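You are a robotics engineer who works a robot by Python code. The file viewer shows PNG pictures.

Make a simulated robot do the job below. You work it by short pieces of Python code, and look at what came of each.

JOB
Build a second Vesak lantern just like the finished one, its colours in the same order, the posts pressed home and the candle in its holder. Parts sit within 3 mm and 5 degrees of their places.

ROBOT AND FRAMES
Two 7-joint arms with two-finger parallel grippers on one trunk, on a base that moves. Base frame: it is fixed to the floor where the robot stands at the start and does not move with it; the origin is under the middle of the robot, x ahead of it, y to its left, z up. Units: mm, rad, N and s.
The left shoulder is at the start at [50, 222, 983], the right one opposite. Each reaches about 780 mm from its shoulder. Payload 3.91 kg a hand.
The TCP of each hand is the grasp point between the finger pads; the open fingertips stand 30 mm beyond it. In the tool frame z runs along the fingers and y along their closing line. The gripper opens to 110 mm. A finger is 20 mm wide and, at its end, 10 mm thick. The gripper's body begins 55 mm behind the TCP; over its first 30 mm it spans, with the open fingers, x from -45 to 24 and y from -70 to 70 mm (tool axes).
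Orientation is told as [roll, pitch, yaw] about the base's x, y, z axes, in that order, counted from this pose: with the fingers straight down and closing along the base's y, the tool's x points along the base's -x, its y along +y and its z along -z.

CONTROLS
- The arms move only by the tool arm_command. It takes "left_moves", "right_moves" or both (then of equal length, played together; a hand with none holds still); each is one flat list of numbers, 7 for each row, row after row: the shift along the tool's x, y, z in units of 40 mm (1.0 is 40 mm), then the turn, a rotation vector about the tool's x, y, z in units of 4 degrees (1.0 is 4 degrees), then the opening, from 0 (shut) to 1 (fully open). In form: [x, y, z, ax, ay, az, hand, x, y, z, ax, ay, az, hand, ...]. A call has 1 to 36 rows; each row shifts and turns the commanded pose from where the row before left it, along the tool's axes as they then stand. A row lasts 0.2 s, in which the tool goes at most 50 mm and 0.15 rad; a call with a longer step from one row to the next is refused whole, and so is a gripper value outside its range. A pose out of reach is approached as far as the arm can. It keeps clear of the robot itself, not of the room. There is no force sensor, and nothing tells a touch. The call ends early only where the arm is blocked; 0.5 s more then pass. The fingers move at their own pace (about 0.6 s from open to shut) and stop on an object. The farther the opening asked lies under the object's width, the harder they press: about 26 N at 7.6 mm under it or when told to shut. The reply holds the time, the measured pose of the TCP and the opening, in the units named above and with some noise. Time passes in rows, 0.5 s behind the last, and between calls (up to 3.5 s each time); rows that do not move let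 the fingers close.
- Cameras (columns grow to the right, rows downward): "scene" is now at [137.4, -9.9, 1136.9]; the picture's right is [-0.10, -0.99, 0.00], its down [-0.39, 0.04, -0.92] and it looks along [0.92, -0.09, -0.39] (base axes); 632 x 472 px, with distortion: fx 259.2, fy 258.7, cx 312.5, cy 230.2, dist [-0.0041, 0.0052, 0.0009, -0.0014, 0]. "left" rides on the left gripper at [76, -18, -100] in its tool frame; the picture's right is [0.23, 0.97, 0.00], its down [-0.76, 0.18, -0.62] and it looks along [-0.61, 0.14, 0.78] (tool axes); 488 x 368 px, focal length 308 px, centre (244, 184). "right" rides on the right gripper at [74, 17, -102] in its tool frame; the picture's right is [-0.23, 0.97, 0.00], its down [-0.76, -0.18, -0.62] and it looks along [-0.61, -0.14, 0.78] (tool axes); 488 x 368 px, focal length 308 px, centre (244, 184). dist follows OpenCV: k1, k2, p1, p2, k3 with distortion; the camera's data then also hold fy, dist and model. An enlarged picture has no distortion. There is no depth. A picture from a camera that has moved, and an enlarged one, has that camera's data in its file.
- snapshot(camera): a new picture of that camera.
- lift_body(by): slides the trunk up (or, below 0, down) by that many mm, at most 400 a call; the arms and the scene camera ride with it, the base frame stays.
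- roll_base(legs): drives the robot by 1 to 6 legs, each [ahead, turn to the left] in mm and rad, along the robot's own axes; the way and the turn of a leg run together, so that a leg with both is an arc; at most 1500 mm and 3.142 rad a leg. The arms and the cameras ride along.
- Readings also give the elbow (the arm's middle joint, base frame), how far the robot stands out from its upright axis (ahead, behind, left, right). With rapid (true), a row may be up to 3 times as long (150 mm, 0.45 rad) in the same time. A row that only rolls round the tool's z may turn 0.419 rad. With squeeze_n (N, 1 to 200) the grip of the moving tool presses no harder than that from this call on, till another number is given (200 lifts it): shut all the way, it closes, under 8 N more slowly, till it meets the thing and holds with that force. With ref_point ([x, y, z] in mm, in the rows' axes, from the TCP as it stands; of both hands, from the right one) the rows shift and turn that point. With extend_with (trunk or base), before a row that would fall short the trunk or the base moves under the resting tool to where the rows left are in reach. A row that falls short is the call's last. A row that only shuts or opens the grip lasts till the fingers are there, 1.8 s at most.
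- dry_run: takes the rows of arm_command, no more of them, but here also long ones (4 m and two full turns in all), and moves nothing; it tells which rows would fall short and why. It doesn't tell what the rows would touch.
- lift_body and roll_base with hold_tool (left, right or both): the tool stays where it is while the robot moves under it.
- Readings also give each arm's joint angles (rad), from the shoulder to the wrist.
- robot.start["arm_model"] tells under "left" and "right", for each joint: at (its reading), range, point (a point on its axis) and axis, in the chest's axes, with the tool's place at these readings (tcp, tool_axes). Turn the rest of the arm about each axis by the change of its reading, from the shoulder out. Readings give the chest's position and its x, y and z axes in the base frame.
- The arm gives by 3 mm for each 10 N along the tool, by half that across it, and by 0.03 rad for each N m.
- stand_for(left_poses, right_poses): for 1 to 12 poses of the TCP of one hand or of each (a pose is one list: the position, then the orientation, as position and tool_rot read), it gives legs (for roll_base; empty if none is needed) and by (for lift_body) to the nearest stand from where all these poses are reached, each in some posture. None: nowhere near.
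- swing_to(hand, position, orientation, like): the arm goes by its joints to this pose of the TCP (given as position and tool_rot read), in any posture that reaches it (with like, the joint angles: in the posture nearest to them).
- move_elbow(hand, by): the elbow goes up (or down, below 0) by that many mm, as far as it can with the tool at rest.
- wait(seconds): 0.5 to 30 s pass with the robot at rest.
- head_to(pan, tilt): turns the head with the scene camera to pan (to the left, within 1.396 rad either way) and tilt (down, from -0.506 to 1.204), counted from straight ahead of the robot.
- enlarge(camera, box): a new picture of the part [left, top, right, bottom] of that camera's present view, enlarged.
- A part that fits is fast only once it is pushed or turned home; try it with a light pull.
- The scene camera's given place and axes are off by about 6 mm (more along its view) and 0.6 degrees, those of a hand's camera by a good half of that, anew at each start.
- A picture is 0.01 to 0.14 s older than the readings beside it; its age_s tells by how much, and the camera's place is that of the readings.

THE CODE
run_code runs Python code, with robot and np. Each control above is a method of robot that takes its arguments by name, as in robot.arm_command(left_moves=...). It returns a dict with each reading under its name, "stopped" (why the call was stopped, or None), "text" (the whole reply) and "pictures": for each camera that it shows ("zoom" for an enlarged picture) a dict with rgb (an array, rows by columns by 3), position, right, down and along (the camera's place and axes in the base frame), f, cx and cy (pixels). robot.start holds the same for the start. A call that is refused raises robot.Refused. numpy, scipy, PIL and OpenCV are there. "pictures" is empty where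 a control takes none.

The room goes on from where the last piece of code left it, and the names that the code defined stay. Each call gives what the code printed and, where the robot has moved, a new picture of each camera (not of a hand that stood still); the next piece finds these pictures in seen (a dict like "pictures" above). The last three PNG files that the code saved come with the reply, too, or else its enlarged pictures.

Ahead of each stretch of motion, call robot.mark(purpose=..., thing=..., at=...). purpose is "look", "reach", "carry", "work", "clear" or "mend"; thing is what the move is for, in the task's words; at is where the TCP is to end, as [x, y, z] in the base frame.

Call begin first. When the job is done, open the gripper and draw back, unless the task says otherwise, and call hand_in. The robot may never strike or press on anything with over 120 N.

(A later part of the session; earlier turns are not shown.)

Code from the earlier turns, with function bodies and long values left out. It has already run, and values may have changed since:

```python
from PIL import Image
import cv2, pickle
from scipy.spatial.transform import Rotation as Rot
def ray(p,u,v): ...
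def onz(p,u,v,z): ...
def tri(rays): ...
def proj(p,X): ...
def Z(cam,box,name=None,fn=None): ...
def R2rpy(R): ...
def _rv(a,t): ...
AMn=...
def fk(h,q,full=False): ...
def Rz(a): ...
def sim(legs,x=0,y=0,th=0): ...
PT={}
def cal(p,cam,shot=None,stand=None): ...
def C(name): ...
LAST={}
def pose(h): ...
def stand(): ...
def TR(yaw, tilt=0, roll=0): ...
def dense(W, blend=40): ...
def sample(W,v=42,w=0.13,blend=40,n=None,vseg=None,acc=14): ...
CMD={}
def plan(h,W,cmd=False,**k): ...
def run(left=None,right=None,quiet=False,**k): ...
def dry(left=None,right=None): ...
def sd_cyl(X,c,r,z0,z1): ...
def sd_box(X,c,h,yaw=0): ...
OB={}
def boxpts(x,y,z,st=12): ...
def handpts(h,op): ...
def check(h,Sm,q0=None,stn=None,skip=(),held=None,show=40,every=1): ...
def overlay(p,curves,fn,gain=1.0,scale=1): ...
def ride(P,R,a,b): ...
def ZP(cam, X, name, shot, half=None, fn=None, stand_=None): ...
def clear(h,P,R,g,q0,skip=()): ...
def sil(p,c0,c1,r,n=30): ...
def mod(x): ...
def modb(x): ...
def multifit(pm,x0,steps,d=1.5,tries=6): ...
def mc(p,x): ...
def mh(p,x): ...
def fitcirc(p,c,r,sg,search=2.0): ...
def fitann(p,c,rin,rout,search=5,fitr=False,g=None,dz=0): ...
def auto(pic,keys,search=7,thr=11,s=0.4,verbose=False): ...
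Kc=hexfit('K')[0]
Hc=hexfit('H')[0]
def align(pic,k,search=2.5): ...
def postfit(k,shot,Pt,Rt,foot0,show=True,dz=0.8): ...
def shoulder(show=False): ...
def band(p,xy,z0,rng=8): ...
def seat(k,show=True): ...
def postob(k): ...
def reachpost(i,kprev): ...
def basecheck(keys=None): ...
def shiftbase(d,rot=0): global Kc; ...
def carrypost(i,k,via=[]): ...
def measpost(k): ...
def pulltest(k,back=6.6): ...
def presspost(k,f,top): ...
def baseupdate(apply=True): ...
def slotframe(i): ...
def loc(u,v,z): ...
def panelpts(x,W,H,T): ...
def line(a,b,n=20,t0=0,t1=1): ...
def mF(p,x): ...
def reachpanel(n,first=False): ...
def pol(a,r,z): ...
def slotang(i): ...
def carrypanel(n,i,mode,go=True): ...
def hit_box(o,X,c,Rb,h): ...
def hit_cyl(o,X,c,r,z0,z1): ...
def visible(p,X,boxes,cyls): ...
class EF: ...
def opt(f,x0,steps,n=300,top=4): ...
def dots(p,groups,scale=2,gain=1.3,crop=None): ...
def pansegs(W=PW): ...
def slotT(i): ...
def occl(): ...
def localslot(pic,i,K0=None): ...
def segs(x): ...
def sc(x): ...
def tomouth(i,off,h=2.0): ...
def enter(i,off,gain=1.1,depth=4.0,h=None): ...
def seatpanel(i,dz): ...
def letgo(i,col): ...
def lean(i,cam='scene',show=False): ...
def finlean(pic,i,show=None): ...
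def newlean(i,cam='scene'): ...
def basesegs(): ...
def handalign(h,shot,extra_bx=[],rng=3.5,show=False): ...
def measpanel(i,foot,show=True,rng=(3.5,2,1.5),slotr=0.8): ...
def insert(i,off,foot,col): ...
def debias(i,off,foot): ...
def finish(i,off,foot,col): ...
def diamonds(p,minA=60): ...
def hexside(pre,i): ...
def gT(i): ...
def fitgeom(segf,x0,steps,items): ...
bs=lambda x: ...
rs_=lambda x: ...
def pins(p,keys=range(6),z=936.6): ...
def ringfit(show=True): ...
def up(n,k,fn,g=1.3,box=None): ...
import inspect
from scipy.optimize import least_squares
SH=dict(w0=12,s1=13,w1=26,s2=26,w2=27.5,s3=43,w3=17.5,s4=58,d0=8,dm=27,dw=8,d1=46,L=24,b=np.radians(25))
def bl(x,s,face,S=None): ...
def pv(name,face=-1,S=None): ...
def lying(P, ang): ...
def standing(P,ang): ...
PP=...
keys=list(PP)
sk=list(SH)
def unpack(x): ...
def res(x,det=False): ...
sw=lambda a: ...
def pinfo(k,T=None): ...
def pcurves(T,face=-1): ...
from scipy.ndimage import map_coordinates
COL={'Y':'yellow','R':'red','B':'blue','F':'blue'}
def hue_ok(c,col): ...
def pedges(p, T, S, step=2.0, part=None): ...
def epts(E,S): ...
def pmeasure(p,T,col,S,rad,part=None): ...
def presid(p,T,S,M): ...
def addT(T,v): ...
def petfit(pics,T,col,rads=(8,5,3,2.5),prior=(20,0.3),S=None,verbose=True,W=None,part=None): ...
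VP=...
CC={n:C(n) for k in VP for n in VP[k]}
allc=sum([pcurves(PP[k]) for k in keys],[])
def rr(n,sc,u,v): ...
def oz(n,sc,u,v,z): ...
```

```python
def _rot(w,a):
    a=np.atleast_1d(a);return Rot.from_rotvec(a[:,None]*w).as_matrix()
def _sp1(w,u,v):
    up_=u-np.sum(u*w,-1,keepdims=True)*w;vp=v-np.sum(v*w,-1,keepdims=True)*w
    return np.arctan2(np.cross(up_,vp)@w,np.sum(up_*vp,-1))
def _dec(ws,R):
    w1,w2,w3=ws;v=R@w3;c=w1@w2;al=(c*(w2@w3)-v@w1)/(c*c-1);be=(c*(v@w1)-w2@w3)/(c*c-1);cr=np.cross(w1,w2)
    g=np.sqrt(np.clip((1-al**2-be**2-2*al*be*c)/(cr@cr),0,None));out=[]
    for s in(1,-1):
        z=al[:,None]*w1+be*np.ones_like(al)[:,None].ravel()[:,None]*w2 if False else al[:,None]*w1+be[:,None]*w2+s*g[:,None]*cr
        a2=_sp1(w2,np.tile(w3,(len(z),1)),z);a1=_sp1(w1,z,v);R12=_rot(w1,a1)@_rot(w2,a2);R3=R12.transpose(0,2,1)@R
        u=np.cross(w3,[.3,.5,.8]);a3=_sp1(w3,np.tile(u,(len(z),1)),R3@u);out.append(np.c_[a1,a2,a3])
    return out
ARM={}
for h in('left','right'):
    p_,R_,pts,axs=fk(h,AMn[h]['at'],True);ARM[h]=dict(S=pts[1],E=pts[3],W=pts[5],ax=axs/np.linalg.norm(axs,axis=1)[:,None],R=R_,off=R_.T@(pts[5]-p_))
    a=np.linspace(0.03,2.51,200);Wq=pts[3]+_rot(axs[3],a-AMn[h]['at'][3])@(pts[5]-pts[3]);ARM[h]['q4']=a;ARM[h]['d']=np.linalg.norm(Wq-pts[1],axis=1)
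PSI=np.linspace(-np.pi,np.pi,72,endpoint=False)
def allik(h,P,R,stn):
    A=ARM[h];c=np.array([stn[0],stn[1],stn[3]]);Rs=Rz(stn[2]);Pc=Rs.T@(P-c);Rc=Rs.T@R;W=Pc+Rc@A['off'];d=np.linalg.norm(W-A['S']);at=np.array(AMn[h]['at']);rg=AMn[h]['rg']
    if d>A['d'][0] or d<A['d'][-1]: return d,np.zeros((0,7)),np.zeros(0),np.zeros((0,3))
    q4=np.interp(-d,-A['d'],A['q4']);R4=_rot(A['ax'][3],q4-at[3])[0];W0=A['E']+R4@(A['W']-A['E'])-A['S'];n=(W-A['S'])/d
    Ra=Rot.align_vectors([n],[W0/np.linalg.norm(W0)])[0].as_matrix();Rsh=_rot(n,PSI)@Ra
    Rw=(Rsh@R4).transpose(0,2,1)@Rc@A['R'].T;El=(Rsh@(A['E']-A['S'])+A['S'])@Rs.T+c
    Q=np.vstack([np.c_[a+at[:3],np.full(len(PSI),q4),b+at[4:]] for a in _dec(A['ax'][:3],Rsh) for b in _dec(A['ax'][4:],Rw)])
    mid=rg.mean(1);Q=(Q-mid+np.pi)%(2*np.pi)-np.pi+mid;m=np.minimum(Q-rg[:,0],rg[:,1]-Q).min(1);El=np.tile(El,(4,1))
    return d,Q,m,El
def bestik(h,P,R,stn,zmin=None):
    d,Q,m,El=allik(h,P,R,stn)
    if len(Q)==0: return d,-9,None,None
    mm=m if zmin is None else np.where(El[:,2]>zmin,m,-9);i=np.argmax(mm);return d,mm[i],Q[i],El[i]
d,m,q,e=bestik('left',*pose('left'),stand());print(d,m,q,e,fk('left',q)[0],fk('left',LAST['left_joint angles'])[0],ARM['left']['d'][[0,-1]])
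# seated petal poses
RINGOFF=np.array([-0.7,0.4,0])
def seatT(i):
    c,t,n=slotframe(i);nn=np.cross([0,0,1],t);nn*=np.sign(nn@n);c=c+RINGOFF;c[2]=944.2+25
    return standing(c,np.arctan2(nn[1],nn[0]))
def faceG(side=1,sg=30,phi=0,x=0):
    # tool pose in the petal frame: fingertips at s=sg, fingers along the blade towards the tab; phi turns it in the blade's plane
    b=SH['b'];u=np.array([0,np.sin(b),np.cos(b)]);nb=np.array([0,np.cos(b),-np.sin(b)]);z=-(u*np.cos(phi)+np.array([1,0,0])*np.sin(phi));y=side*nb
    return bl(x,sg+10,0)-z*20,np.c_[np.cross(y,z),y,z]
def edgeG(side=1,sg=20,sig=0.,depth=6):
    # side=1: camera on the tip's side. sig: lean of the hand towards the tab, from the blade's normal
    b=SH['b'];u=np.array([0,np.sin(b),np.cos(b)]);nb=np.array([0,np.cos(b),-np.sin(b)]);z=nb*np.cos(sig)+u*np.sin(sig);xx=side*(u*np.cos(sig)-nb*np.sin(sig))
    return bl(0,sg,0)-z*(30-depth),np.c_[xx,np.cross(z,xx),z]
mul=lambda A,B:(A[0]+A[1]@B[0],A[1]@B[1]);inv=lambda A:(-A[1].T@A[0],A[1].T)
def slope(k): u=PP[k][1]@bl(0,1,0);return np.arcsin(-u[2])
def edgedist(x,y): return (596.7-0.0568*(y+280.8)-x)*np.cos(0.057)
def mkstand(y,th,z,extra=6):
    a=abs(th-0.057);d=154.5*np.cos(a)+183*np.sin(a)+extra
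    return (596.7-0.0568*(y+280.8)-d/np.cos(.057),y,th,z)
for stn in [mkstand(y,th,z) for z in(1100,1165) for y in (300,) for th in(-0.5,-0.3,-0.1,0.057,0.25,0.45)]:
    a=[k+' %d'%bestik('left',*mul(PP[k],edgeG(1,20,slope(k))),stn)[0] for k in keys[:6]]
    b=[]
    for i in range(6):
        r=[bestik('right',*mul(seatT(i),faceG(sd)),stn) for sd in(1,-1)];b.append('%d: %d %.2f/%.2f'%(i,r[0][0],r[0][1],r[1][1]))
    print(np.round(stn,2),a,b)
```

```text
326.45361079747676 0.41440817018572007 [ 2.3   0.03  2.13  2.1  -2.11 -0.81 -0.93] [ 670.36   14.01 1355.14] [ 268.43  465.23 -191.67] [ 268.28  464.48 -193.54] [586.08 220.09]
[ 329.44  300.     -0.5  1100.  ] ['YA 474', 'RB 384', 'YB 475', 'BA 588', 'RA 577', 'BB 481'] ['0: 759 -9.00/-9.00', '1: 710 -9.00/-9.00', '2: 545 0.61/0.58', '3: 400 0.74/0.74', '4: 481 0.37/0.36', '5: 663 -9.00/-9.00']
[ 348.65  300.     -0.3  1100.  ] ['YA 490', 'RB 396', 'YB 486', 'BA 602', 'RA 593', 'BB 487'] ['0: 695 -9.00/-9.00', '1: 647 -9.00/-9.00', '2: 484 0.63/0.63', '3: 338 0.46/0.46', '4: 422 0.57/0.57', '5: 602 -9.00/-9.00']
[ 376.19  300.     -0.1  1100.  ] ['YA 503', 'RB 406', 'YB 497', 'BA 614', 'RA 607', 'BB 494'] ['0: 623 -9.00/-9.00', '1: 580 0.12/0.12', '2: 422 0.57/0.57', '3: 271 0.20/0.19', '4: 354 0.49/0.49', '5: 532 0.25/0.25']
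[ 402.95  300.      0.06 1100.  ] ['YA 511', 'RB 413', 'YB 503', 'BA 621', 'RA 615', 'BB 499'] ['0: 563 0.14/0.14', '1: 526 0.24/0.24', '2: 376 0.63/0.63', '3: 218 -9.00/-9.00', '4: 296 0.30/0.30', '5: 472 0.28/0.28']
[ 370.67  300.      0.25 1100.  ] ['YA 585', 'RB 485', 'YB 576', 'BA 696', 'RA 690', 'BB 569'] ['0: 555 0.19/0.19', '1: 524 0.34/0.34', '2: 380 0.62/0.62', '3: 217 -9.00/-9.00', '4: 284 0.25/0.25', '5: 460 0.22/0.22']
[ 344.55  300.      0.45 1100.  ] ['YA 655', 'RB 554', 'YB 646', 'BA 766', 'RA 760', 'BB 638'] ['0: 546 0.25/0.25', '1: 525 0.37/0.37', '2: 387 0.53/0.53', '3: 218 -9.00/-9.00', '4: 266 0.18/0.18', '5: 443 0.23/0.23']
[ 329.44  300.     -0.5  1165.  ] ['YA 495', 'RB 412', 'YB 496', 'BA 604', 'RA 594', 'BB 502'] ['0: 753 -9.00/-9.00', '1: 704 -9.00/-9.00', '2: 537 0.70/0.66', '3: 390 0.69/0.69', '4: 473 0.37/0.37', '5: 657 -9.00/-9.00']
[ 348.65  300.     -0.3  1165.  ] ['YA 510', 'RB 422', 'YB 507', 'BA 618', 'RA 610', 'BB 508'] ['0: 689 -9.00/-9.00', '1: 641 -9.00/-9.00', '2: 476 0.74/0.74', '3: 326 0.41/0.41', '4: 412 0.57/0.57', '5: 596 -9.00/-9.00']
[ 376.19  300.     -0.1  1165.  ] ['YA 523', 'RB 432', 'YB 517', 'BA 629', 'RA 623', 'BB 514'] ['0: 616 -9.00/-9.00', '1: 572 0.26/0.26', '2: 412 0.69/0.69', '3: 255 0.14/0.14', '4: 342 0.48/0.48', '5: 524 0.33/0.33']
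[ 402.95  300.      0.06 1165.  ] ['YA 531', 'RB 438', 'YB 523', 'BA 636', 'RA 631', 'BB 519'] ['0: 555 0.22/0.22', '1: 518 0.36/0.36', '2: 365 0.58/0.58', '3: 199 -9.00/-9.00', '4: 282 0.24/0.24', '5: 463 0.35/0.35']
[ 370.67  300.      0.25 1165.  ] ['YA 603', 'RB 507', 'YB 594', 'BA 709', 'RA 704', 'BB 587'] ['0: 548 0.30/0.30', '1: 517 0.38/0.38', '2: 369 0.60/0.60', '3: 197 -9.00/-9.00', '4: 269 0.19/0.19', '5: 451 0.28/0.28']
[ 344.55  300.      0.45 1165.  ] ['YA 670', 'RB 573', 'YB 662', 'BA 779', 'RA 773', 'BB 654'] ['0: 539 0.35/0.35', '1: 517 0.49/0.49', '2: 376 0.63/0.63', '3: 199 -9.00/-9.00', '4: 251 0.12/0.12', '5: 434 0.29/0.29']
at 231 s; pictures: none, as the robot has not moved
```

```python
RC=np.array([972.4,581.3,0]);RKY=-0.02
def rackbox(X,y,hy,z1): 
    c=RC+Rz(RKY)@[0,y,0];return sd_box(X,[c[0],c[1],(740+z1)/2],[120.5,hy,(z1-740)/2],RKY)
OB['petrack']=lambda X:np.minimum(rackbox(X,0,70.5,752.7),np.minimum(rackbox(X,50,7.7,766.7),rackbox(X,-50,7.7,766.7)))
for k in ['inK0','inK1','inK2','inK3','inK4','inK5','holder','candle','rails']+['slot%d'%i for i in range(6)]: OB.pop(k,None)
def _new(X):
    d=sd_cyl(X,Kc,103,740,948)
    for i in range(6):
        c=SEAT[i][0];d=np.minimum(d,sd_box(X,[c[0],c[1],950],[5.4,16,6.6],SA[i]))
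    return d
SEAT=[seatT(i) for i in range(6)];SA=[np.arctan2(T[1][1,1],T[1][0,1]) for T in SEAT]
OB['new']=_new
# petal as a point cloud
_o=np.array([pv(a,0) for a in ['n+','1+','2+','3+','tip','3-','2-','1-','n-','t-','t+','n+']])
PCL=np.vstack([np.linspace(a,b,max(2,int(np.linalg.norm(b-a)/3))) for a,b in zip(_o,_o[1:])]+[[bl(x,s,0) for x in(-12,0,12) for s in(5,15,25,35,45)]])
from scipy.spatial import cKDTree
def petob(name,T):
    tr=cKDTree(PCL@T[1].T+T[0]);OB[name]=lambda X,tr=tr:tr.query(X)[0]-1.5
for k in keys[:6]: petob(k,PP[k])
def gG(gam,sc=29,dep=6):
    # edge grip, camera on the tip's side; gam = lean of the hand from the tab's normal towards the tip.
    # the pad's leading corner on the tip's side lies dep under the blade's middle plane, at s=sc
    b=SH['b'];u=np.array([0,np.sin(b),np.cos(b)]);nb=np.array([0,np.cos(b),-np.sin(b)]);z=np.array([0,np.cos(gam),-np.sin(gam)]);xx=np.array([0,np.sin(gam),np.cos(gam)])
    return u*sc+nb*dep-xx*10-z*30,np.c_[xx,np.cross(z,xx),z]
def armclear(h,P,R,stn,Q,El,obs=('fin','new')):
    W=P+R@ARM[h]['off'];S=Rz(stn[2])@ARM[h]['S']+[stn[0],stn[1],stn[3]];t=np.linspace(0,1,8)[None,:,None]
    X=np.concatenate([S+(El[:,None]-S)*t,El[:,None]+(W-El[:,None])*t],1)
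    return np.min([OB[o](X.reshape(-1,3)).reshape(len(El),-1).min(1) for o in obs],0)-57
def score(h,T,stn,ret=False):
    d,Q,m,El=allik(h,*T,stn)
    if len(Q)==0 or d>575: return (-1,None,None) if ret else -1
    ok=(m>0)&(np.abs(El[:,2]-stn[3])<130)&(Q[:,2]<0.3 if h=='left' else Q[:,2]<0.3)
    if not ok.any(): return (-1,None,None) if ret else -1
    c=armclear(h,*T,stn,Q[ok],El[ok]);sc=np.minimum(m[ok],c/100);i=np.argmax(sc)
    return (sc[i],Q[ok][i],El[ok][i]) if ret else sc[i]
HP=handpts('left',0.58);HB=np.vstack([HP['body'],HP['cam']])
G=np.radians([20,30,40,50,60,70])
for k in keys[:6]:
    print(k,[(int(np.degrees(g).round()),int(np.degrees(np.arccos(-mul(PP[k],gG(g))[1][2,2]))),int(min(OB[o](HB@mul(PP[k],gG(g))[1].T+mul(PP[k],gG(g))[0]).min() for o in('fin','table','petrack','panrack')))) for g in G])
for stn in [mkstand(y,th,z) for z in(1100,1200) for th in(-1.2,-0.8,-0.4) for y in (150,250,350,450)]:
    print(np.round(stn,2).tolist())
    print('    pick ',' '.join(k+':'+''.join('%d'%min(9,max(0,int(10*score('left',mul(PP[k],gG(g)),stn)))) for g in G) for k in keys[:6]),'  place',' '.join('%d:'%i+''.join('%d'%min(9,max(0,int(10*score('left',mul(SEAT[i],gG(g)),stn)))) for g in G) for i in range(6)))
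```

```text
YA [(20, 27, 13), (30, 37, 8), (40, 47, -13), (50, 56, -18), (60, 66, -18), (70, 76, -18)]
RB [(20, 12, 44), (30, 22, 40), (40, 32, 36), (50, 42, 23), (60, 52, -2), (70, 62, -14)]
YB [(20, 2, 57), (30, 12, 34), (40, 22, 15), (50, 32, 2), (60, 42, -6), (70, 52, -11)]
BA [(20, 11, 69), (30, 1, 82), (40, 8, 79), (50, 18, 64), (60, 28, 41), (70, 38, 16)]
RA [(20, 16, 59), (30, 26, 36), (40, 36, 11), (50, 46, -13), (60, 56, -18), (70, 66, -18)]
BB [(20, 26, 69), (30, 35, 45), (40, 45, 20), (50, 55, -5), (60, 65, -14), (70, 75, -13)]
[344.11, 150.0, -1.2, 1100.0]
    pick  YA:000000 RB:000000 YB:110000 BA:000000 RA:000000 BB:000000   place 0:001234 1:000134 2:333334 3:345543 4:000012 5:000012
[338.43, 250.0, -1.2, 1100.0]
    pick  YA:000000 RB:110000 YB:332100 BA:002210 RA:100000 BB:000000   place 0:011222 1:122454 2:355554 3:445544 4:000001 5:000000
[332.75, 350.0, -1.2, 1100.0]
    pick  YA:000000 RB:121000 YB:543100 BA:566642 RA:420000 BB:121000   place 0:122334 1:334455 2:344455 3:334444 4:000012 5:000011
[327.07, 450.0, -1.2, 1100.0]
    pick  YA:000000 RB:210000 YB:444100 BA:777864 RA:642000 BB:662200   place 0:233444 1:145666 2:135566 3:000344 4:000002 5:000012
[326.35, 150.0, -0.8, 1100.0]
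    pick  YA:000000 RB:443333 YB:553100 BA:000000 RA:000000 BB:000000   place 0:223444 1:234566 2:334566 3:233444 4:000012 5:000012
[320.67, 250.0, -0.8, 1100.0]
    pick  YA:000000 RB:443221 YB:764100 BA:003200 RA:000000 BB:700000   place 0:234455 1:246666 2:145667 3:123445 4:000012 5:001112
[314.99, 350.0, -0.8, 1100.0]
    pick  YA:000000 RB:322112 YB:874100 BA:567642 RA:310000 BB:776400   place 0:345555 1:246675 2:145676 3:000034 4:000002 5:000012
[309.31, 450.0, -0.8, 1100.0]
    pick  YA:000000 RB:322121 YB:874100 BA:676650 RA:500000 BB:777854   place 0:000000 1:145000 2:000000 3:000000 4:000000 5:000000
[346.47, 150.0, -0.4, 1100.0]
    pick  YA:000000 RB:544444 YB:864100 BA:000000 RA:000000 BB:000000   place 0:345555 1:246777 2:246777 3:012345 4:000012 5:011122
[340.79, 250.0, -0.4, 1100.0]
    pick  YA:000000 RB:543223 YB:874100 BA:000000 RA:000000 BB:760000   place 0:334443 1:256543 2:246543 3:000033 4:000002 5:000123
[335.11, 350.0, -0.4, 1100.0]
    pick  YA:000000 RB:533223 YB:774100 BA:000000 RA:000000 BB:888640   place 0:000000 1:232000 2:000000 3:000000 4:000000 5:000000
[329.43, 450.0, -0.4, 1100.0]
    pick  YA:000000 RB:544331 YB:774100 BA:000000 RA:000000 BB:999987   place 0:000000 1:000000 2:000000 3:000000 4:000000 5:000000
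[344.11, 150.0, -1.2, 1200.0]
    pick  YA:000000 RB:000000 YB:010000 BA:000000 RA:000000 BB:000000   place 0:111123 1:101123 2:443333 3:466542 4:133442 5:123333
[338.43, 250.0, -1.2, 1200.0]
    pick  YA:000000 RB:100001 YB:121000 BA:000210 RA:100000 BB:000000   place 0:012345 1:323456 2:455556 3:455555 4:001245 5:001135
[332.75, 350.0, -1.2, 1200.0]
    pick  YA:000000 RB:321101 YB:552100 BA:066541 RA:420000 BB:500000   place 0:223445 1:246787 2:257898 3:345566 4:000224 5:001123
[327.07, 450.0, -1.2, 1200.0]
    pick  YA:000000 RB:310121 YB:774100 BA:788863 RA:530000 BB:655300   place 0:344555 1:357897 2:257997 3:000455 4:000023 5:000123
[326.35, 150.0, -0.8, 1200.0]
    pick  YA:000000 RB:433222 YB:242100 BA:000000 RA:000000 BB:000000   place 0:234555 1:234567 2:257667 3:344565 4:001233 5:011233
[320.67, 250.0, -0.8, 1200.0]
    pick  YA:000000 RB:543112 YB:664100 BA:000000 RA:000000 BB:000000   place 0:234556 1:357798 2:257998 3:134566 4:000134 5:001233
[314.99, 350.0, -0.8, 1200.0]
    pick  YA:000000 RB:542454 YB:954100 BA:000000 RA:000000 BB:370000   place 0:445566 1:357876 2:257876 3:000045 4:000013 5:000033
[309.31, 450.0, -0.8, 1200.0]
    pick  YA:000000 RB:544531 YB:974100 BA:000000 RA:000000 BB:989700   place 0:000000 1:255000 2:000000 3:000000 4:000000 5:000000
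[346.47, 150.0, -0.4, 1200.0]
    pick  YA:000000 RB:544555 YB:764100 BA:000000 RA:000000 BB:000000   place 0:345666 1:357787 2:257887 3:023456 4:000234 5:012334
[340.79, 250.0, -0.4, 1200.0]
    pick  YA:000000 RB:544565 YB:974100 BA:000000 RA:000000 BB:000000   place 0:334443 1:356543 2:256543 3:000034 4:000013 5:000123
[335.11, 350.0, -0.4, 1200.0]
    pick  YA:000000 RB:544553 YB:974100 BA:000000 RA:000000 BB:985000   place 0:000000 1:232000 2:000000 3:000000 4:000000 5:000000
[329.43, 450.0, -0.4, 1200.0]
    pick  YA:000000 RB:544532 YB:974100 BA:000000 RA:000000 BB:999700   place 0:000000 1:000000 2:000000 3:000000 4:000000 5:000000
at 231 s; pictures: none, as the robot has not moved
```

```python
FA=np.arctan2(PP['FB'][1][1,1],PP['FB'][1][0,1]);print(np.degrees(FA),np.linalg.norm((PP['FB'][0]-Hc)[:2]))
FIN=[standing([Hc[0]+80*np.cos(a),Hc[1]+80*np.sin(a),969],a) for a in FA+np.arange(6)*np.pi/3]
_t=cKDTree(np.vstack([PCL@T[1].T+T[0] for T in FIN]))
def _hex(X,c,a0,ap,z1):
    d=np.max([(X[:,0]-c[0])*np.cos(a)+(X[:,1]-c[1])*np.sin(a) for a in a0+np.arange(6)*np.pi/3],0)-ap;dz=X[:,2]-z1
    return np.where((d>0)&(dz>0),np.hypot(d,dz),np.maximum(d,dz))
OB['fin']=lambda X:np.minimum(np.minimum(_t.query(X)[0]-2,_hex(X,Hc,FA,90,957)),sd_cyl(X,Hc,116,740,767))
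def swiv(h,T,stn,El):
    W=T[0]+T[1]@ARM[h]['off'];S=Rz(stn[2])@ARM[h]['S']+[stn[0],stn[1],stn[3]];n=(W-S)/np.linalg.norm(W-S);l=np.cross([0,0,1],n);l/=np.linalg.norm(l);u=np.cross(n,l)
    if h=='right': l=-l
    return np.degrees(np.arctan2((El-S)@u,(El-S)@l))
def score2(h,T,stn,obs=('fin','new'),lo=-10,hi=50):
    d,Q,m,El=allik(h,*T,stn)
    if len(Q)==0: return d,-9,-99,None
    ps=swiv(h,T,stn,El);fam=(Q[:,2]<0.3)&(Q[:,5]>0)&(ps>lo)&(ps<hi)
    if not fam.any(): return d,-9,-99,None
    c=armclear(h,*T,stn,Q[fam],El[fam],obs);p=ps[fam];i=np.argmax(m[fam])
    return d,m[fam][i],c[np.argmin(abs(p-15))],Q[fam][i]
print('now swivel',swiv('left',pose('left'),stand(),np.array([LAST['left_elbow']])))
def unroll(T,f=1.):
    P,R=T;r=np.arcsin(R[2,0]);u=R@bl(0,1,0);u=u*[1,1,0];u/=np.linalg.norm(u);c=P+R@bl(0,22,0)
    Rr=min((_rv(u,s*r*f) for s in(1,-1)),key=lambda M:abs((M@R)[2,0]));return c+Rr@(P-c),Rr@R
PU={k:unroll(PP[k]) for k in keys[:6]}
def row(k,i,g,stn):
    a=score2('left',mul(PU[k],gG(np.radians(g))),stn);b=score2('left',mul(SEAT[i],gG(np.radians(g))),stn)
    return a,b
def val(a): return min((578-a[0])/100,a[1],a[2]/100)
res_=[]
for z in(1165,1235):
  for th in(-1.3,-1.1,-0.9,-0.7,-0.5):
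    for y in(300,350,400,450):
        stn=mkstand(y,th,z,8);o=[]
        for k,i,gs in(('YA',1,(15,20,25)),('RA',2,(20,27,35)),('BA',3,(45,55,62)),('BB',0,(25,33,42))):
            o.append(max((min(val(a) for a in row(k,i,g,stn)),g) for g in gs))
        res_.append((min(a[0] for a in o),np.round(stn,2).tolist(),[(round(float(a),2),g) for a,g in o]))
for r in sorted(res_,key=lambda r:-r[0])[:8]: print(r[1:])
res_=[]
for z in(1165,1235):
  for th in(-1.1,-0.9,-0.7,-0.5,-0.3):
    for y in(50,100,150,200,250):
        stn=mkstand(y,th,z,8);o=[]
        for k,i,gs in(('RB',5,(35,45,55)),('YB',4,(35,42,50))):
            o.append(max((min(val(a) for a in row(k,i,g,stn)),g) for g in gs))
        res_.append((min(a[0] for a in o),np.round(stn,2).tolist(),[(round(float(a),2),g) for a,g in o]))
for r in sorted(res_,key=lambda r:-r[0])[:8]: print(r[1:])
p=robot.snapshot(camera='scene')['pictures']['scene'];Image.fromarray(cv2.resize(p['rgb'],None,fx=2,fy=2,interpolation=cv2.INTER_CUBIC)).save('a.png')
```

```text
33.20215391307654 80.49000573302934
now swivel [5.17]
([317.13, 450.0, -1.1, 1165.0], [(0.1, 25), (0.33, 27), (0.09, 62), (0.21, 25)])
([313.88, 350.0, -0.9, 1165.0], [(0.04, 25), (0.24, 20), (0.2, 55), (0.27, 25)])
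([322.81, 350.0, -1.1, 1235.0], [(0.03, 15), (0.16, 20), (0.1, 55), (0.14, 25)])
([311.04, 400.0, -0.9, 1165.0], [(0.1, 25), (0.19, 20), (0.03, 62), (0.25, 25)])
([319.97, 400.0, -1.1, 1165.0], [(0.02, 25), (0.41, 27), (0.4, 55), (0.19, 25)])
([335.22, 450.0, -1.3, 1165.0], [(0.02, 25), (0.5, 27), (0.41, 55), (0.06, 25)])
([316.72, 300.0, -0.9, 1165.0], [(0.01, 25), (0.25, 20), (0.18, 62), (0.29, 25)])
([338.06, 400.0, -1.3, 1235.0], [(0.03, 15), (0.36, 20), (0.3, 55), (0.01, 33)])
([338.8, 100.0, -0.5, 1235.0], [(0.21, 35), (0.2, 50)])
([335.96, 150.0, -0.5, 1235.0], [(0.2, 35), (0.17, 50)])
([360.85, 50.0, -0.3, 1235.0], [(0.31, 55), (0.17, 50)])
([338.8, 100.0, -0.5, 1165.0], [(0.16, 35), (0.17, 50)])
([341.64, 50.0, -0.5, 1165.0], [(0.16, 35), (0.16, 50)])
([331.53, 50.0, -0.7, 1165.0], [(0.16, 45), (0.16, 50)])
([341.64, 50.0, -0.5, 1235.0], [(0.19, 55), (0.15, 50)])
([328.69, 100.0, -0.7, 1165.0], [(0.14, 45), (0.2, 50)])
at 231 s; pictures: a.png
```

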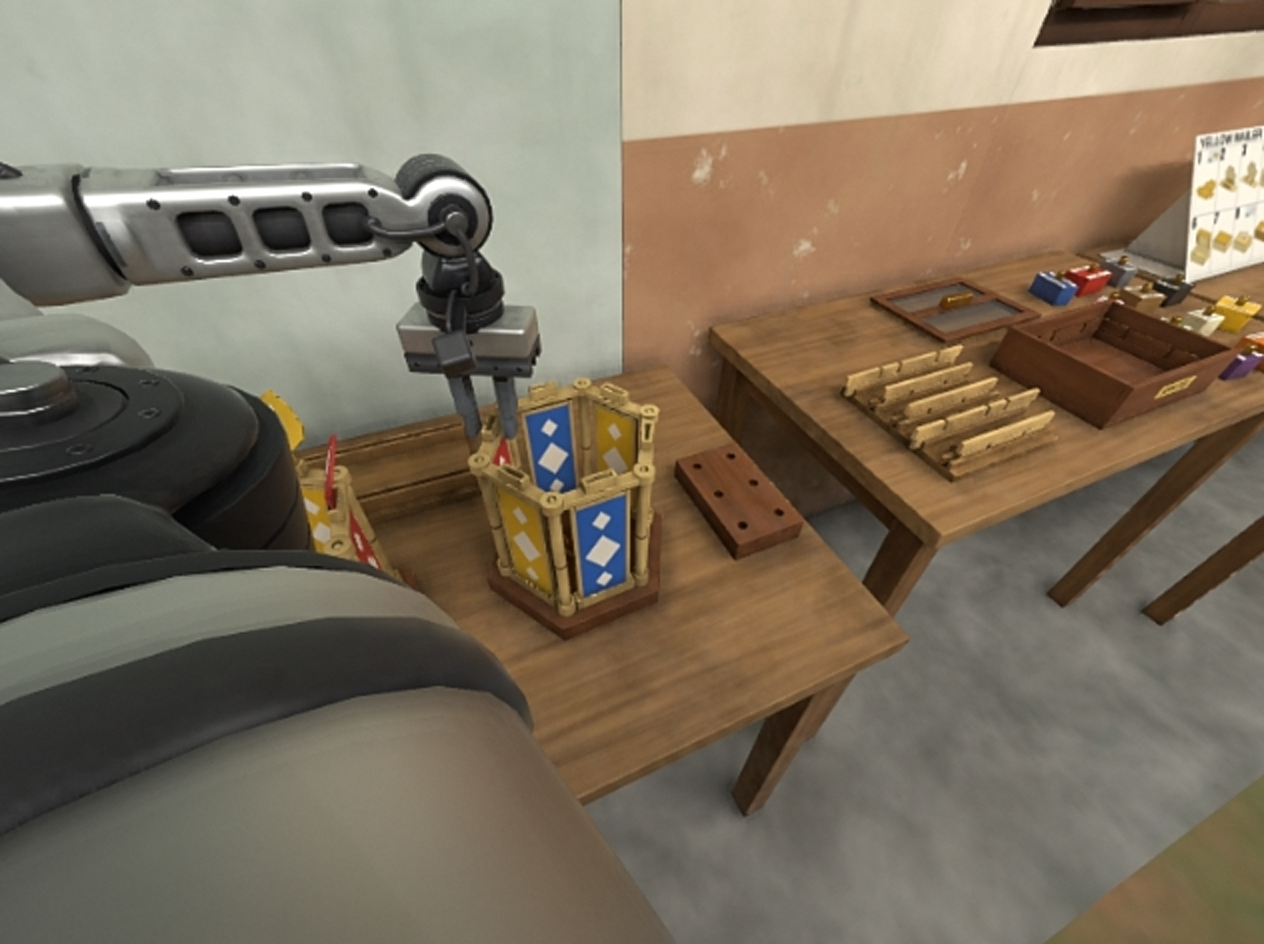

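```python
ps=cal(robot.snapshot(camera='scene')['pictures']['scene'],'scene');stn=stand();c=np.array([stn[0],stn[1],stn[3]]);J=fk('left',LAST['left_joint angles'],True)[2]@Rz(stn[2]).T+c
def pv2(P,R,k): return handpts('left',0.25)[k]@R.T+P
P,R=pose('left')
cur=[np.array([J[3]+(J[5]-J[3])*t+[0,0,s*r] for t in(0,1)]) for r in(45,) for s in(1,-1)]
im=dots(ps,[np.vstack([np.linspace(*a,20) for a in cur]),pv2(P,R,'cam'),pv2(P,R,'body')[::3]],scale=3,gain=1.0)[380:1400,0:1000];Image.fromarray(im).save('a.png')
Z('scene',[170,70,330,230],'s_hand','b.png')
def det(k,i,g,stn,side=1):
    out=''
    for T in(mul(PU[k],gG2(np.radians(g),side)),mul(SEAT[i],gG2(np.radians(g),side))):
        d,Q,m,El=allik('left',*T,stn)
        if len(Q)==0: out+=' | d %d far'%d;continue
        p=swiv('left',T,stn,El);fam=(Q[:,2]<0.3)&(Q[:,5]>0);c=armclear('left',*T,stn,Q[fam],El[fam])+12;mm=m[fam];p=p[fam];Qf=Q[fam]
        ii=[np.argmin(abs(p-a)) for a in(0,20,40)];rg=AMn['left']['rg']
        out+=' | d %d '%d+' '.join('%.2f(q%d)/%d'%(mm[j],1+np.argmin(np.minimum(Qf[j]-rg[:,0],rg[:,1]-Qf[j])),c[j]) for j in ii)
    return out
def gG2(gam,side=1,**k):
    P,R=gG(gam,**k);return P,R@np.diag([side,side,1])
for stn in [mkstand(y,th,z,8) for z in(1165,1235) for th,y in((-0.7,300),(-0.9,350),(-1.1,400),(-1.1,300))]:
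    print(np.round(stn,2).tolist())
    for g in(15,25): print('   YA',g,det('YA',1,g,stn))
```

```text
[317.33, 300.0, -0.7, 1165.0]
   YA 15  | d 517 0.53(q6)/40 0.71(q6)/39 0.21(q3)/35 | d 430 -0.23(q5)/8 -0.19(q5)/23 -0.16(q5)/42
   YA 25  | d 530 0.41(q6)/17 0.57(q6)/18 0.28(q3)/12 | d 432 0.06(q5)/32 0.01(q5)/51 -0.08(q5)/67
[313.88, 350.0, -0.9, 1165.0]
   YA 15  | d 499 0.47(q6)/45 0.66(q6)/47 0.29(q3)/43 | d 426 -0.23(q5)/4 -0.21(q5)/21 -0.21(q5)/40
   YA 25  | d 512 0.35(q6)/24 0.52(q6)/26 0.40(q3)/22 | d 428 0.04(q5)/29 0.02(q5)/48 -0.04(q5)/66
[319.97, 400.0, -1.1, 1165.0]
   YA 15  | d 479 0.45(q6)/52 0.50(q1)/53 0.53(q1)/49 | d 420 -0.23(q5)/0 -0.24(q5)/18 -0.25(q5)/38
   YA 25  | d 494 0.33(q6)/33 0.52(q6)/32 0.41(q3)/28 | d 421 0.01(q5)/27 0.02(q5)/46 -0.01(q5)/65
[325.65, 300.0, -1.1, 1165.0]
   YA 15  | d 480 0.08(q3)/36 0.09(q3)/37 0.38(q3)/35 | d 343 -0.14(q5)/0 -0.09(q5)/19 -0.19(q3)/42
   YA 25  | d 488 -0.10(q3)/14 -0.17(q3)/18 0.01(q3)/16 | d 342 -0.06(q5)/29 -0.13(q5)/52 -0.26(q3)/69
[317.33, 300.0, -0.7, 1235.0]
   YA 15  | d 549 0.68(q6)/31 0.81(q6)/31 0.49(q3)/29 | d 455 0.00(q5)/16 0.01(q5)/30 -0.01(q5)/44
   YA 25  | d 562 0.58(q6)/2 0.68(q4)/2 0.54(q3)/0 | d 451 -0.16(q5)/42 -0.21(q5)/59 -0.27(q5)/70
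[313.88, 350.0, -0.9, 1235.0]
   YA 15  | d 531 0.63(q6)/39 0.78(q6)/39 0.71(q3)/37 | d 451 -0.01(q5)/13 -0.02(q5)/28 -0.06(q5)/44
   YA 25  | d 546 0.51(q6)/15 0.65(q6)/15 0.71(q3)/14 | d 448 -0.17(q5)/39 -0.19(q5)/57 -0.23(q5)/69
[319.97, 400.0, -1.1, 1235.0]
   YA 15  | d 513 0.62(q6)/46 0.80(q6)/47 0.99(q6)/44 | d 445 -0.02(q5)/11 -0.05(q5)/27 -0.11(q5)/44
   YA 25  | d 529 0.49(q6)/24 0.65(q6)/24 0.82(q6)/21 | d 441 -0.18(q5)/38 -0.18(q5)/56 -0.19(q5)/69
[325.65, 300.0, -1.1, 1235.0]
   YA 15  | d 514 -0.24(q3)/29 0.45(q1)/31 0.47(q1)/31 | d 374 0.10(q5)/11 0.11(q5)/29 -0.08(q3)/44
   YA 25  | d 523 0.57(q6)/6 0.72(q6)/9 0.89(q6)/9 | d 366 -0.27(q5)/37 -0.21(q5)/58 -0.16(q5)/72
at 231 s; pictures: a.png, b.png
```

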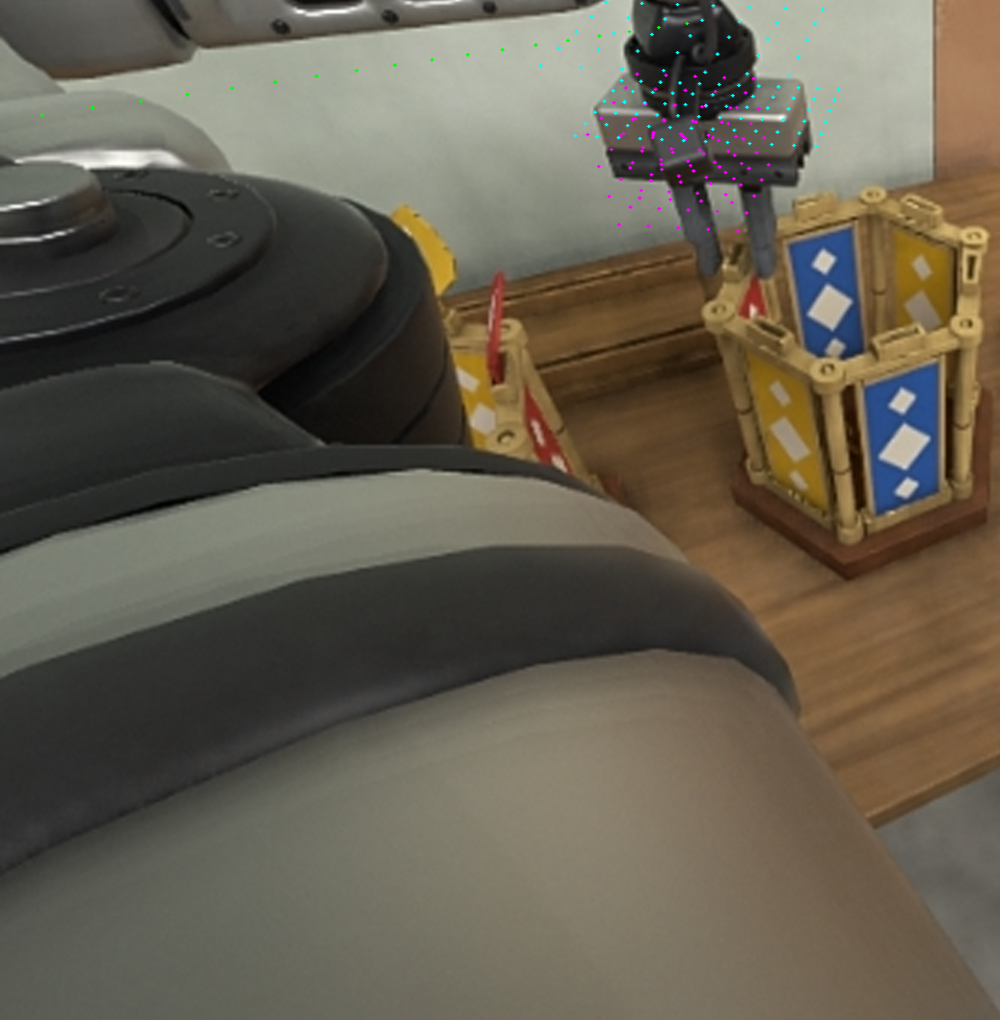

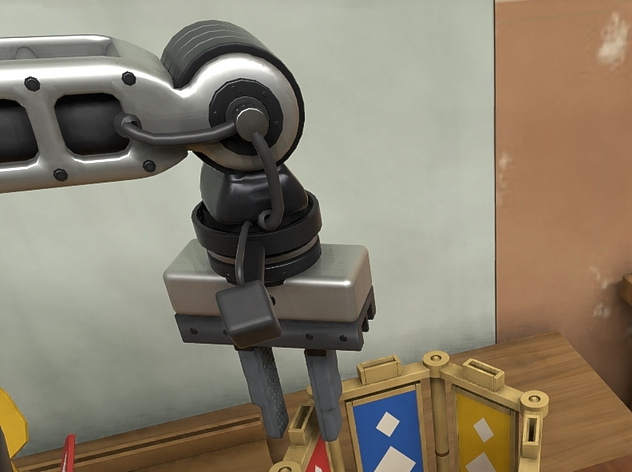

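```python
for stn in [mkstand(y,th,z,8) for z in(1165,) for th,y in((-0.4,250),(-0.6,300),(-0.85,350),(-1.1,380))]:
    print(np.round(stn,2).tolist())
    for k,i,gs in(('RA',2,(30,38)),('RB',2,(40,50)),('BA',3,(55,62)),('BB',0,(30,40)),('YB',1,(35,45))):
        for g in gs: print('   ',k,i,g,det(k,i,g,stn))
```

```text
[338.79, 250.0, -0.4, 1165.0]
    RA 2 30  | d 602 far | d 519 0.68(q2)/40 0.65(q2)/58 0.32(q3)/70
    RA 2 38  | d 608 far | d 520 0.65(q2)/60 0.62(q2)/80 0.33(q3)/93
    RB 2 40  | d 349 0.05(q5)/59 0.05(q5)/59 -0.23(q3)/59 | d 520 0.64(q2)/65 0.61(q2)/85 0.33(q3)/99
    RB 2 50  | d 342 -0.28(q5)/50 -0.27(q5)/50 -0.26(q5)/50 | d 526 0.57(q2)/88 0.54(q2)/110 0.35(q3)/128
    BA 3 55  | d 603 far | d 567 0.23(q6)/100 0.31(q2)/122 0.26(q2)/136
    BA 3 62  | d 605 far | d 554 0.29(q6)/106 0.36(q2)/134 0.30(q2)/152
    BB 0 30  | d 569 0.59(q4)/207 0.59(q4)/208 0.59(q4)/206 | d 497 0.15(q5)/53 0.38(q2)/93 0.29(q2)/93
    BB 0 40  | d 594 far | d 503 0.35(q5)/73 0.40(q2)/114 0.32(q2)/125
    YB 1 35  | d 461 0.68(q5)/72 0.78(q3)/72 -0.01(q3)/72 | d 460 0.46(q5)/57 0.52(q5)/77 0.34(q3)/94
    YB 1 45  | d 438 0.40(q5)/51 0.54(q5)/51 0.02(q3)/51 | d 480 0.64(q2)/79 0.61(q2)/103 0.38(q3)/121
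[321.21, 300.0, -0.6, 1165.0]
    RA 2 30  | d 587 far | d 519 0.83(q2)/45 0.59(q3)/60 0.23(q3)/72
    RA 2 38  | d 594 far | d 520 0.79(q2)/64 0.59(q3)/83 0.24(q3)/95
    RB 2 40  | d 333 -0.01(q5)/59 0.01(q5)/59 -0.01(q5)/59 | d 521 0.78(q2)/69 0.59(q3)/88 0.25(q3)/101
    RB 2 50  | d 328 -0.23(q5)/50 -0.26(q5)/50 -0.27(q5)/50 | d 529 0.71(q2)/91 0.60(q3)/112 0.27(q3)/129
    BA 3 55  | d 587 far | d 571 0.23(q6)/98 0.31(q6)/118 0.34(q3)/131
    BA 3 62  | d 589 far | d 558 0.31(q6)/111 0.41(q6)/134 0.32(q3)/151
    BB 0 30  | d 545 -0.23(q3)/218 0.58(q1)/220 0.62(q1)/219 | d 506 0.19(q5)/60 0.46(q6)/93 0.31(q3)/93
    BB 0 40  | d 571 0.55(q6)/209 0.56(q4)/211 0.56(q4)/210 | d 511 0.39(q6)/79 0.52(q2)/114 0.33(q3)/125
    YB 1 35  | d 443 0.61(q5)/72 0.78(q5)/72 -0.12(q3)/72 | d 464 0.45(q5)/59 0.51(q5)/79 0.25(q3)/95
    YB 1 45  | d 421 0.38(q5)/51 0.51(q5)/51 -0.22(q3)/51 | d 485 0.74(q5)/81 0.62(q3)/105 0.29(q3)/122
[313.14, 350.0, -0.85, 1165.0]
    RA 2 30  | d 564 0.58(q6)/28 0.65(q4)/29 0.41(q3)/27 | d 503 1.03(q3)/47 0.58(q3)/63 0.18(q3)/75
    RA 2 38  | d 572 0.53(q6)/1 0.55(q4)/0 0.46(q3)/-1 | d 505 1.02(q3)/64 0.58(q3)/85 0.19(q3)/97
    RB 2 40  | d 316 -0.13(q3)/59 -0.15(q3)/59 -0.08(q5)/59 | d 506 1.01(q3)/69 0.59(q3)/90 0.20(q3)/103
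    RB 2 50  | d 312 -0.26(q3)/50 -0.19(q5)/50 -0.23(q5)/50 | d 514 0.97(q2)/89 0.60(q3)/112 0.22(q3)/130
    BA 3 55  | d 563 0.63(q6)/66 0.67(q4)/71 0.45(q3)/73 | d 557 0.32(q6)/101 0.41(q6)/122 0.23(q3)/139
    BA 3 62  | d 566 0.59(q6)/48 0.64(q4)/54 0.46(q3)/54 | d 545 0.35(q6)/103 0.47(q6)/129 0.29(q3)/150
    BB 0 30  | d 526 0.24(q3)/208 0.10(q3)/209 -0.02(q3)/208 | d 497 0.17(q5)/61 0.38(q6)/93 0.29(q3)/93
    BB 0 40  | d 552 0.16(q3)/204 -0.05(q3)/206 -0.26(q3)/205 | d 502 0.31(q6)/76 0.46(q6)/108 0.30(q3)/125
    YB 1 35  | d 420 -0.06(q3)/72 0.04(q3)/72 0.83(q4)/72 | d 451 0.39(q5)/54 0.45(q5)/76 0.19(q3)/94
    YB 1 45  | d 399 -0.14(q3)/51 -0.08(q3)/51 0.52(q5)/51 | d 472 0.66(q5)/76 0.62(q3)/102 0.24(q3)/121
[321.1, 380.0, -1.1, 1165.0]
    RA 2 30  | d 536 0.52(q6)/44 0.67(q6)/45 0.68(q3)/41 | d 467 1.08(q4)/52 0.52(q3)/68 0.03(q3)/82
    RA 2 38  | d 543 0.45(q6)/23 0.58(q6)/24 0.67(q3)/20 | d 469 1.09(q4)/67 0.52(q3)/89 0.04(q3)/103
    RB 2 40  | d 303 -0.19(q2)/59 -0.14(q5)/59 -0.19(q5)/59 | d 470 1.09(q4)/71 0.52(q3)/94 0.04(q3)/108
    RB 2 50  | d 301 -0.27(q2)/50 -0.18(q3)/50 -0.25(q3)/50 | d 478 0.94(q3)/98 0.41(q3)/121 -0.01(q3)/138
    BA 3 55  | d 537 0.60(q6)/84 0.75(q6)/89 0.82(q3)/86 | d 521 0.42(q6)/99 0.52(q3)/125 0.11(q3)/145
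    BA 3 62  | d 539 0.52(q6)/62 0.65(q6)/71 0.81(q6)/69 | d 509 0.44(q6)/104 0.49(q3)/132 0.09(q3)/152
    BB 0 30  | d 522 0.00(q2)/179 0.10(q2)/181 0.11(q3)/182 | d 464 0.15(q6)/49 0.28(q6)/91 0.20(q3)/93
    BB 0 40  | d 550 0.06(q2)/176 0.15(q2)/178 -0.03(q3)/178 | d 468 0.24(q6)/76 0.41(q6)/115 0.12(q3)/125
    YB 1 35  | d 401 0.19(q2)/72 0.25(q3)/72 0.38(q3)/72 | d 416 0.32(q5)/50 0.37(q5)/76 0.05(q3)/95
    YB 1 45  | d 380 0.14(q2)/51 0.16(q3)/51 0.27(q3)/51 | d 437 0.62(q5)/80 0.43(q3)/108 0.01(q3)/126
at 231 s; pictures: none, as the robot has not moved
```

```python
def handpts(h,op):
    w=op*55;cy=-18 if h=='left' else 17
    fing=np.vstack([boxpts((-10,10),(w,w+10),(10,30),4),boxpts((-10,10),(-w-10,-w),(10,30),4),boxpts((-12,12),(w,w+18),(-55,10),8),boxpts((-12,12),(-w-18,-w),(-55,10),8)])
    body=np.vstack([boxpts((-45,24),(-70,70),(-85,-55)),boxpts((-45,40),(-65,65),(-135,-85),20)])
    cam=boxpts((45,105),(cy-22,cy+22),(-135,-85),14)
    return dict(fing=fing,body=body,cam=cam)
x,y,th,z=stand()
def solve_legs(goal,x0,st=None):
    x,y,th,_=st or stand()
    f=lambda v:np.r_[(sim([(v[0],v[1]),(v[2],v[3])],x,y,th)-goal)*[1,1,300],0.02*(v[0]-x0[0]),3*v[1]]
    v=least_squares(f,x0).x;return [[float(v[0]),float(v[1])],[float(v[2]),float(v[3])]]
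legs=solve_legs(np.array([318,385,-1.15]),[-90,-.4,-110,.5]);print(legs)
for f in np.linspace(0,2,9):
    L=[(legs[0][0]*min(f,1),legs[0][1]*min(f,1)),(legs[1][0]*max(f-1,0),legs[1][1]*max(f-1,0))];a=sim(L,x,y,th);aa=abs(a[2]-.057);print(a.round(2),round(edgedist(*a[:2])),round(154.5*abs(np.cos(aa))+183*np.sin(aa)))
SY=(*sim(legs,x,y,th),z)
P,R=CMD['left']
S0=plan('left',[(P+[0,0,55],R,0.25,25),(np.array([900,125,1105.]),TR(0.35),0.62)],cmd=True,vseg=[22,None])
q=check('left',S0,skip=('new',));dry(left=S0)
def EG(k,gam,sg=20,depth=8,side=1): return edgeG(side,sg,-np.radians(gam-25),depth)
def back(T,d): return T[0]-T[1][:,2]*d,T[1]
Gb=EG('BA',55);Tg=mul(PP['BA'],Gb);print(Tg[0],R2rpy(Tg[1]))
Pr,Rr=ride(S0[-1][0],S0[-1][1],stand(),SY);print(Pr)
Tl=back(Tg,55)
S1=sample([(Pr,Rr,.62),(np.array([1030,480,1090.]),TR(1.3,0.1),.62,120),(*back(Tg,130),.62,60),(*Tl,.62),(*Tg,.62)]);q=check('left',S1,q,SY,skip=('BA',))
held=(PCL-Gb[0])@Gb[1];Tp=mul(SEAT[3],Gb);up_=lambda T,d:(T[0]+[0,0,d],T[1])
S2=sample([(*Tg,.45),(*up_(Tg,60),.45),(np.array([1040,430,1050.]),TR(1.2,0.1),.45,120),(np.array([900,120,1110.]),TR(0.5,-0.4),.45,150),(*up_(Tp,70),.45),(*up_(Tp,30),.45)]);q=check('left',S2,q,SY,skip=('BA',),held=held)
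```

```text
[[-93.25551413210025, -0.575177185657873], [-112.49457368123647, 0.6268009415467136]]
[337.3 183.3  -1.2] 233 222
[330.48 205.57  -1.35] 238 206
[326.92 228.59  -1.49] 240 187
[326.69 251.89  -1.63] 239 200
[329.81 274.97  -1.78] 235 217
[333.39 302.84  -1.62] 230 198
[332.57 330.92  -1.46] 229 191
[327.38 358.53  -1.31] 233 211
[317.95 384.99  -1.15] 241 226
rows 11 unreach [] q end [ 1.48  1.83 -1.05  1.9  -1.4   1.97 -1.47] elbow [ 814.61  375.6  1179.82]
  near: []
every row is in reach
[1046.43  554.53  789.69] [ 0.01 -0.41  1.51]
[ 882.91  355.81 1105.  ]
rows 17 unreach [] q end [ 0.98  1.52 -1.91  0.91 -1.38  1.03 -1.06] elbow [ 821.71  528.38 1140.31]
  near: [((4.9), 'fing', 'petrack', 17), ((16.9), 'fing', 'table', 17), ((17.0), 'fing', 'RA', 16), ((25.6), 'fing', 'YA', 17)]
rows 23 unreach [] q end [ 1.36  0.78 -1.08  1.13 -1.23  1.8  -1.47] elbow [ 810.57  307.56 1127.9 ]
  near: [((0.5), 'held', 'RA', 0), ((1.6), 'held', 'petrack', 0), ((5.0), 'fing', 'petrack', 0), ((8.3), 'fing', 'RA', 0), ((13.6), 'held', 'table', 0), ((17.0), 'fing', 'table', 0), ((17.6), 'held', 'new', 23), ((34.6), 'fing', 'YA', 0)]
at 231 s; pictures: scene
```

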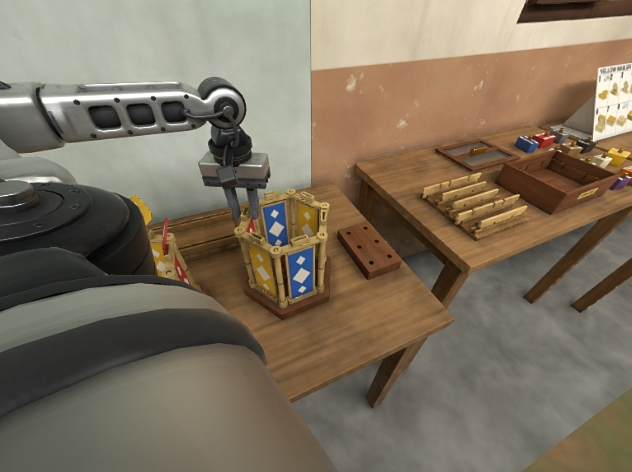

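```python
legs=solve_legs(np.array([320,392,-1.32]),[-50,-.4,-160,.3]);print(legs)
SY=(*sim(legs,x,y,th),z)
print(det('BA',3,55,SY));print(det('RA',2,30,SY))
robot.mark(purpose='clear',thing='top ring',at=[900,125,1105])
run(left=S0)
p=cal(robot.snapshot(camera='scene')['pictures']['scene'],'scene')
ZP('scene',np.array([[Kc[0]+a,Kc[1]+b,c] for a in(-100,100) for b in(-100,100) for c in(900,960)]),'s90_ring','s90',fn='a.png')
ZP('left',np.array([PT['K%d'%i]*[1,1,0]+[0,0,950] for i in range(6)]),'l90_ring','l90',fn='b.png');
```

```text
[[-43.978195163632606, -0.47870728374363664], [-166.81824294062795, 0.3603245980639064]]
 | d 536 0.17(q3)/70 0.08(q3)/80 0.05(q3)/80 | d 489 0.43(q6)/95 0.40(q3)/123 -0.09(q3)/146
 | d 530 -0.03(q3)/37 -0.15(q3)/40 -0.20(q3)/37 | d 437 0.92(q4)/54 0.11(q3)/73 -0.40(q3)/86
left [901.0, 124.9, 1106.6] [0.001, 0.003, 0.356] w 68.5 q [1.299, 1.852, -0.923, 1.894, -1.365, 1.911, -1.484] elb [809.9, 381.3, 1196.5]
t 234.3 stand [ 337.3  183.3   -1.2 1164.7] stopped None
 err left [ 1.  -0.1  1.6] [-0.01  0.18  0.34]
["left joints allow a turn about the tool's z of: [1.396, -4.538]"]
at 234 s; pictures: scene, left, a.png, b.png
```

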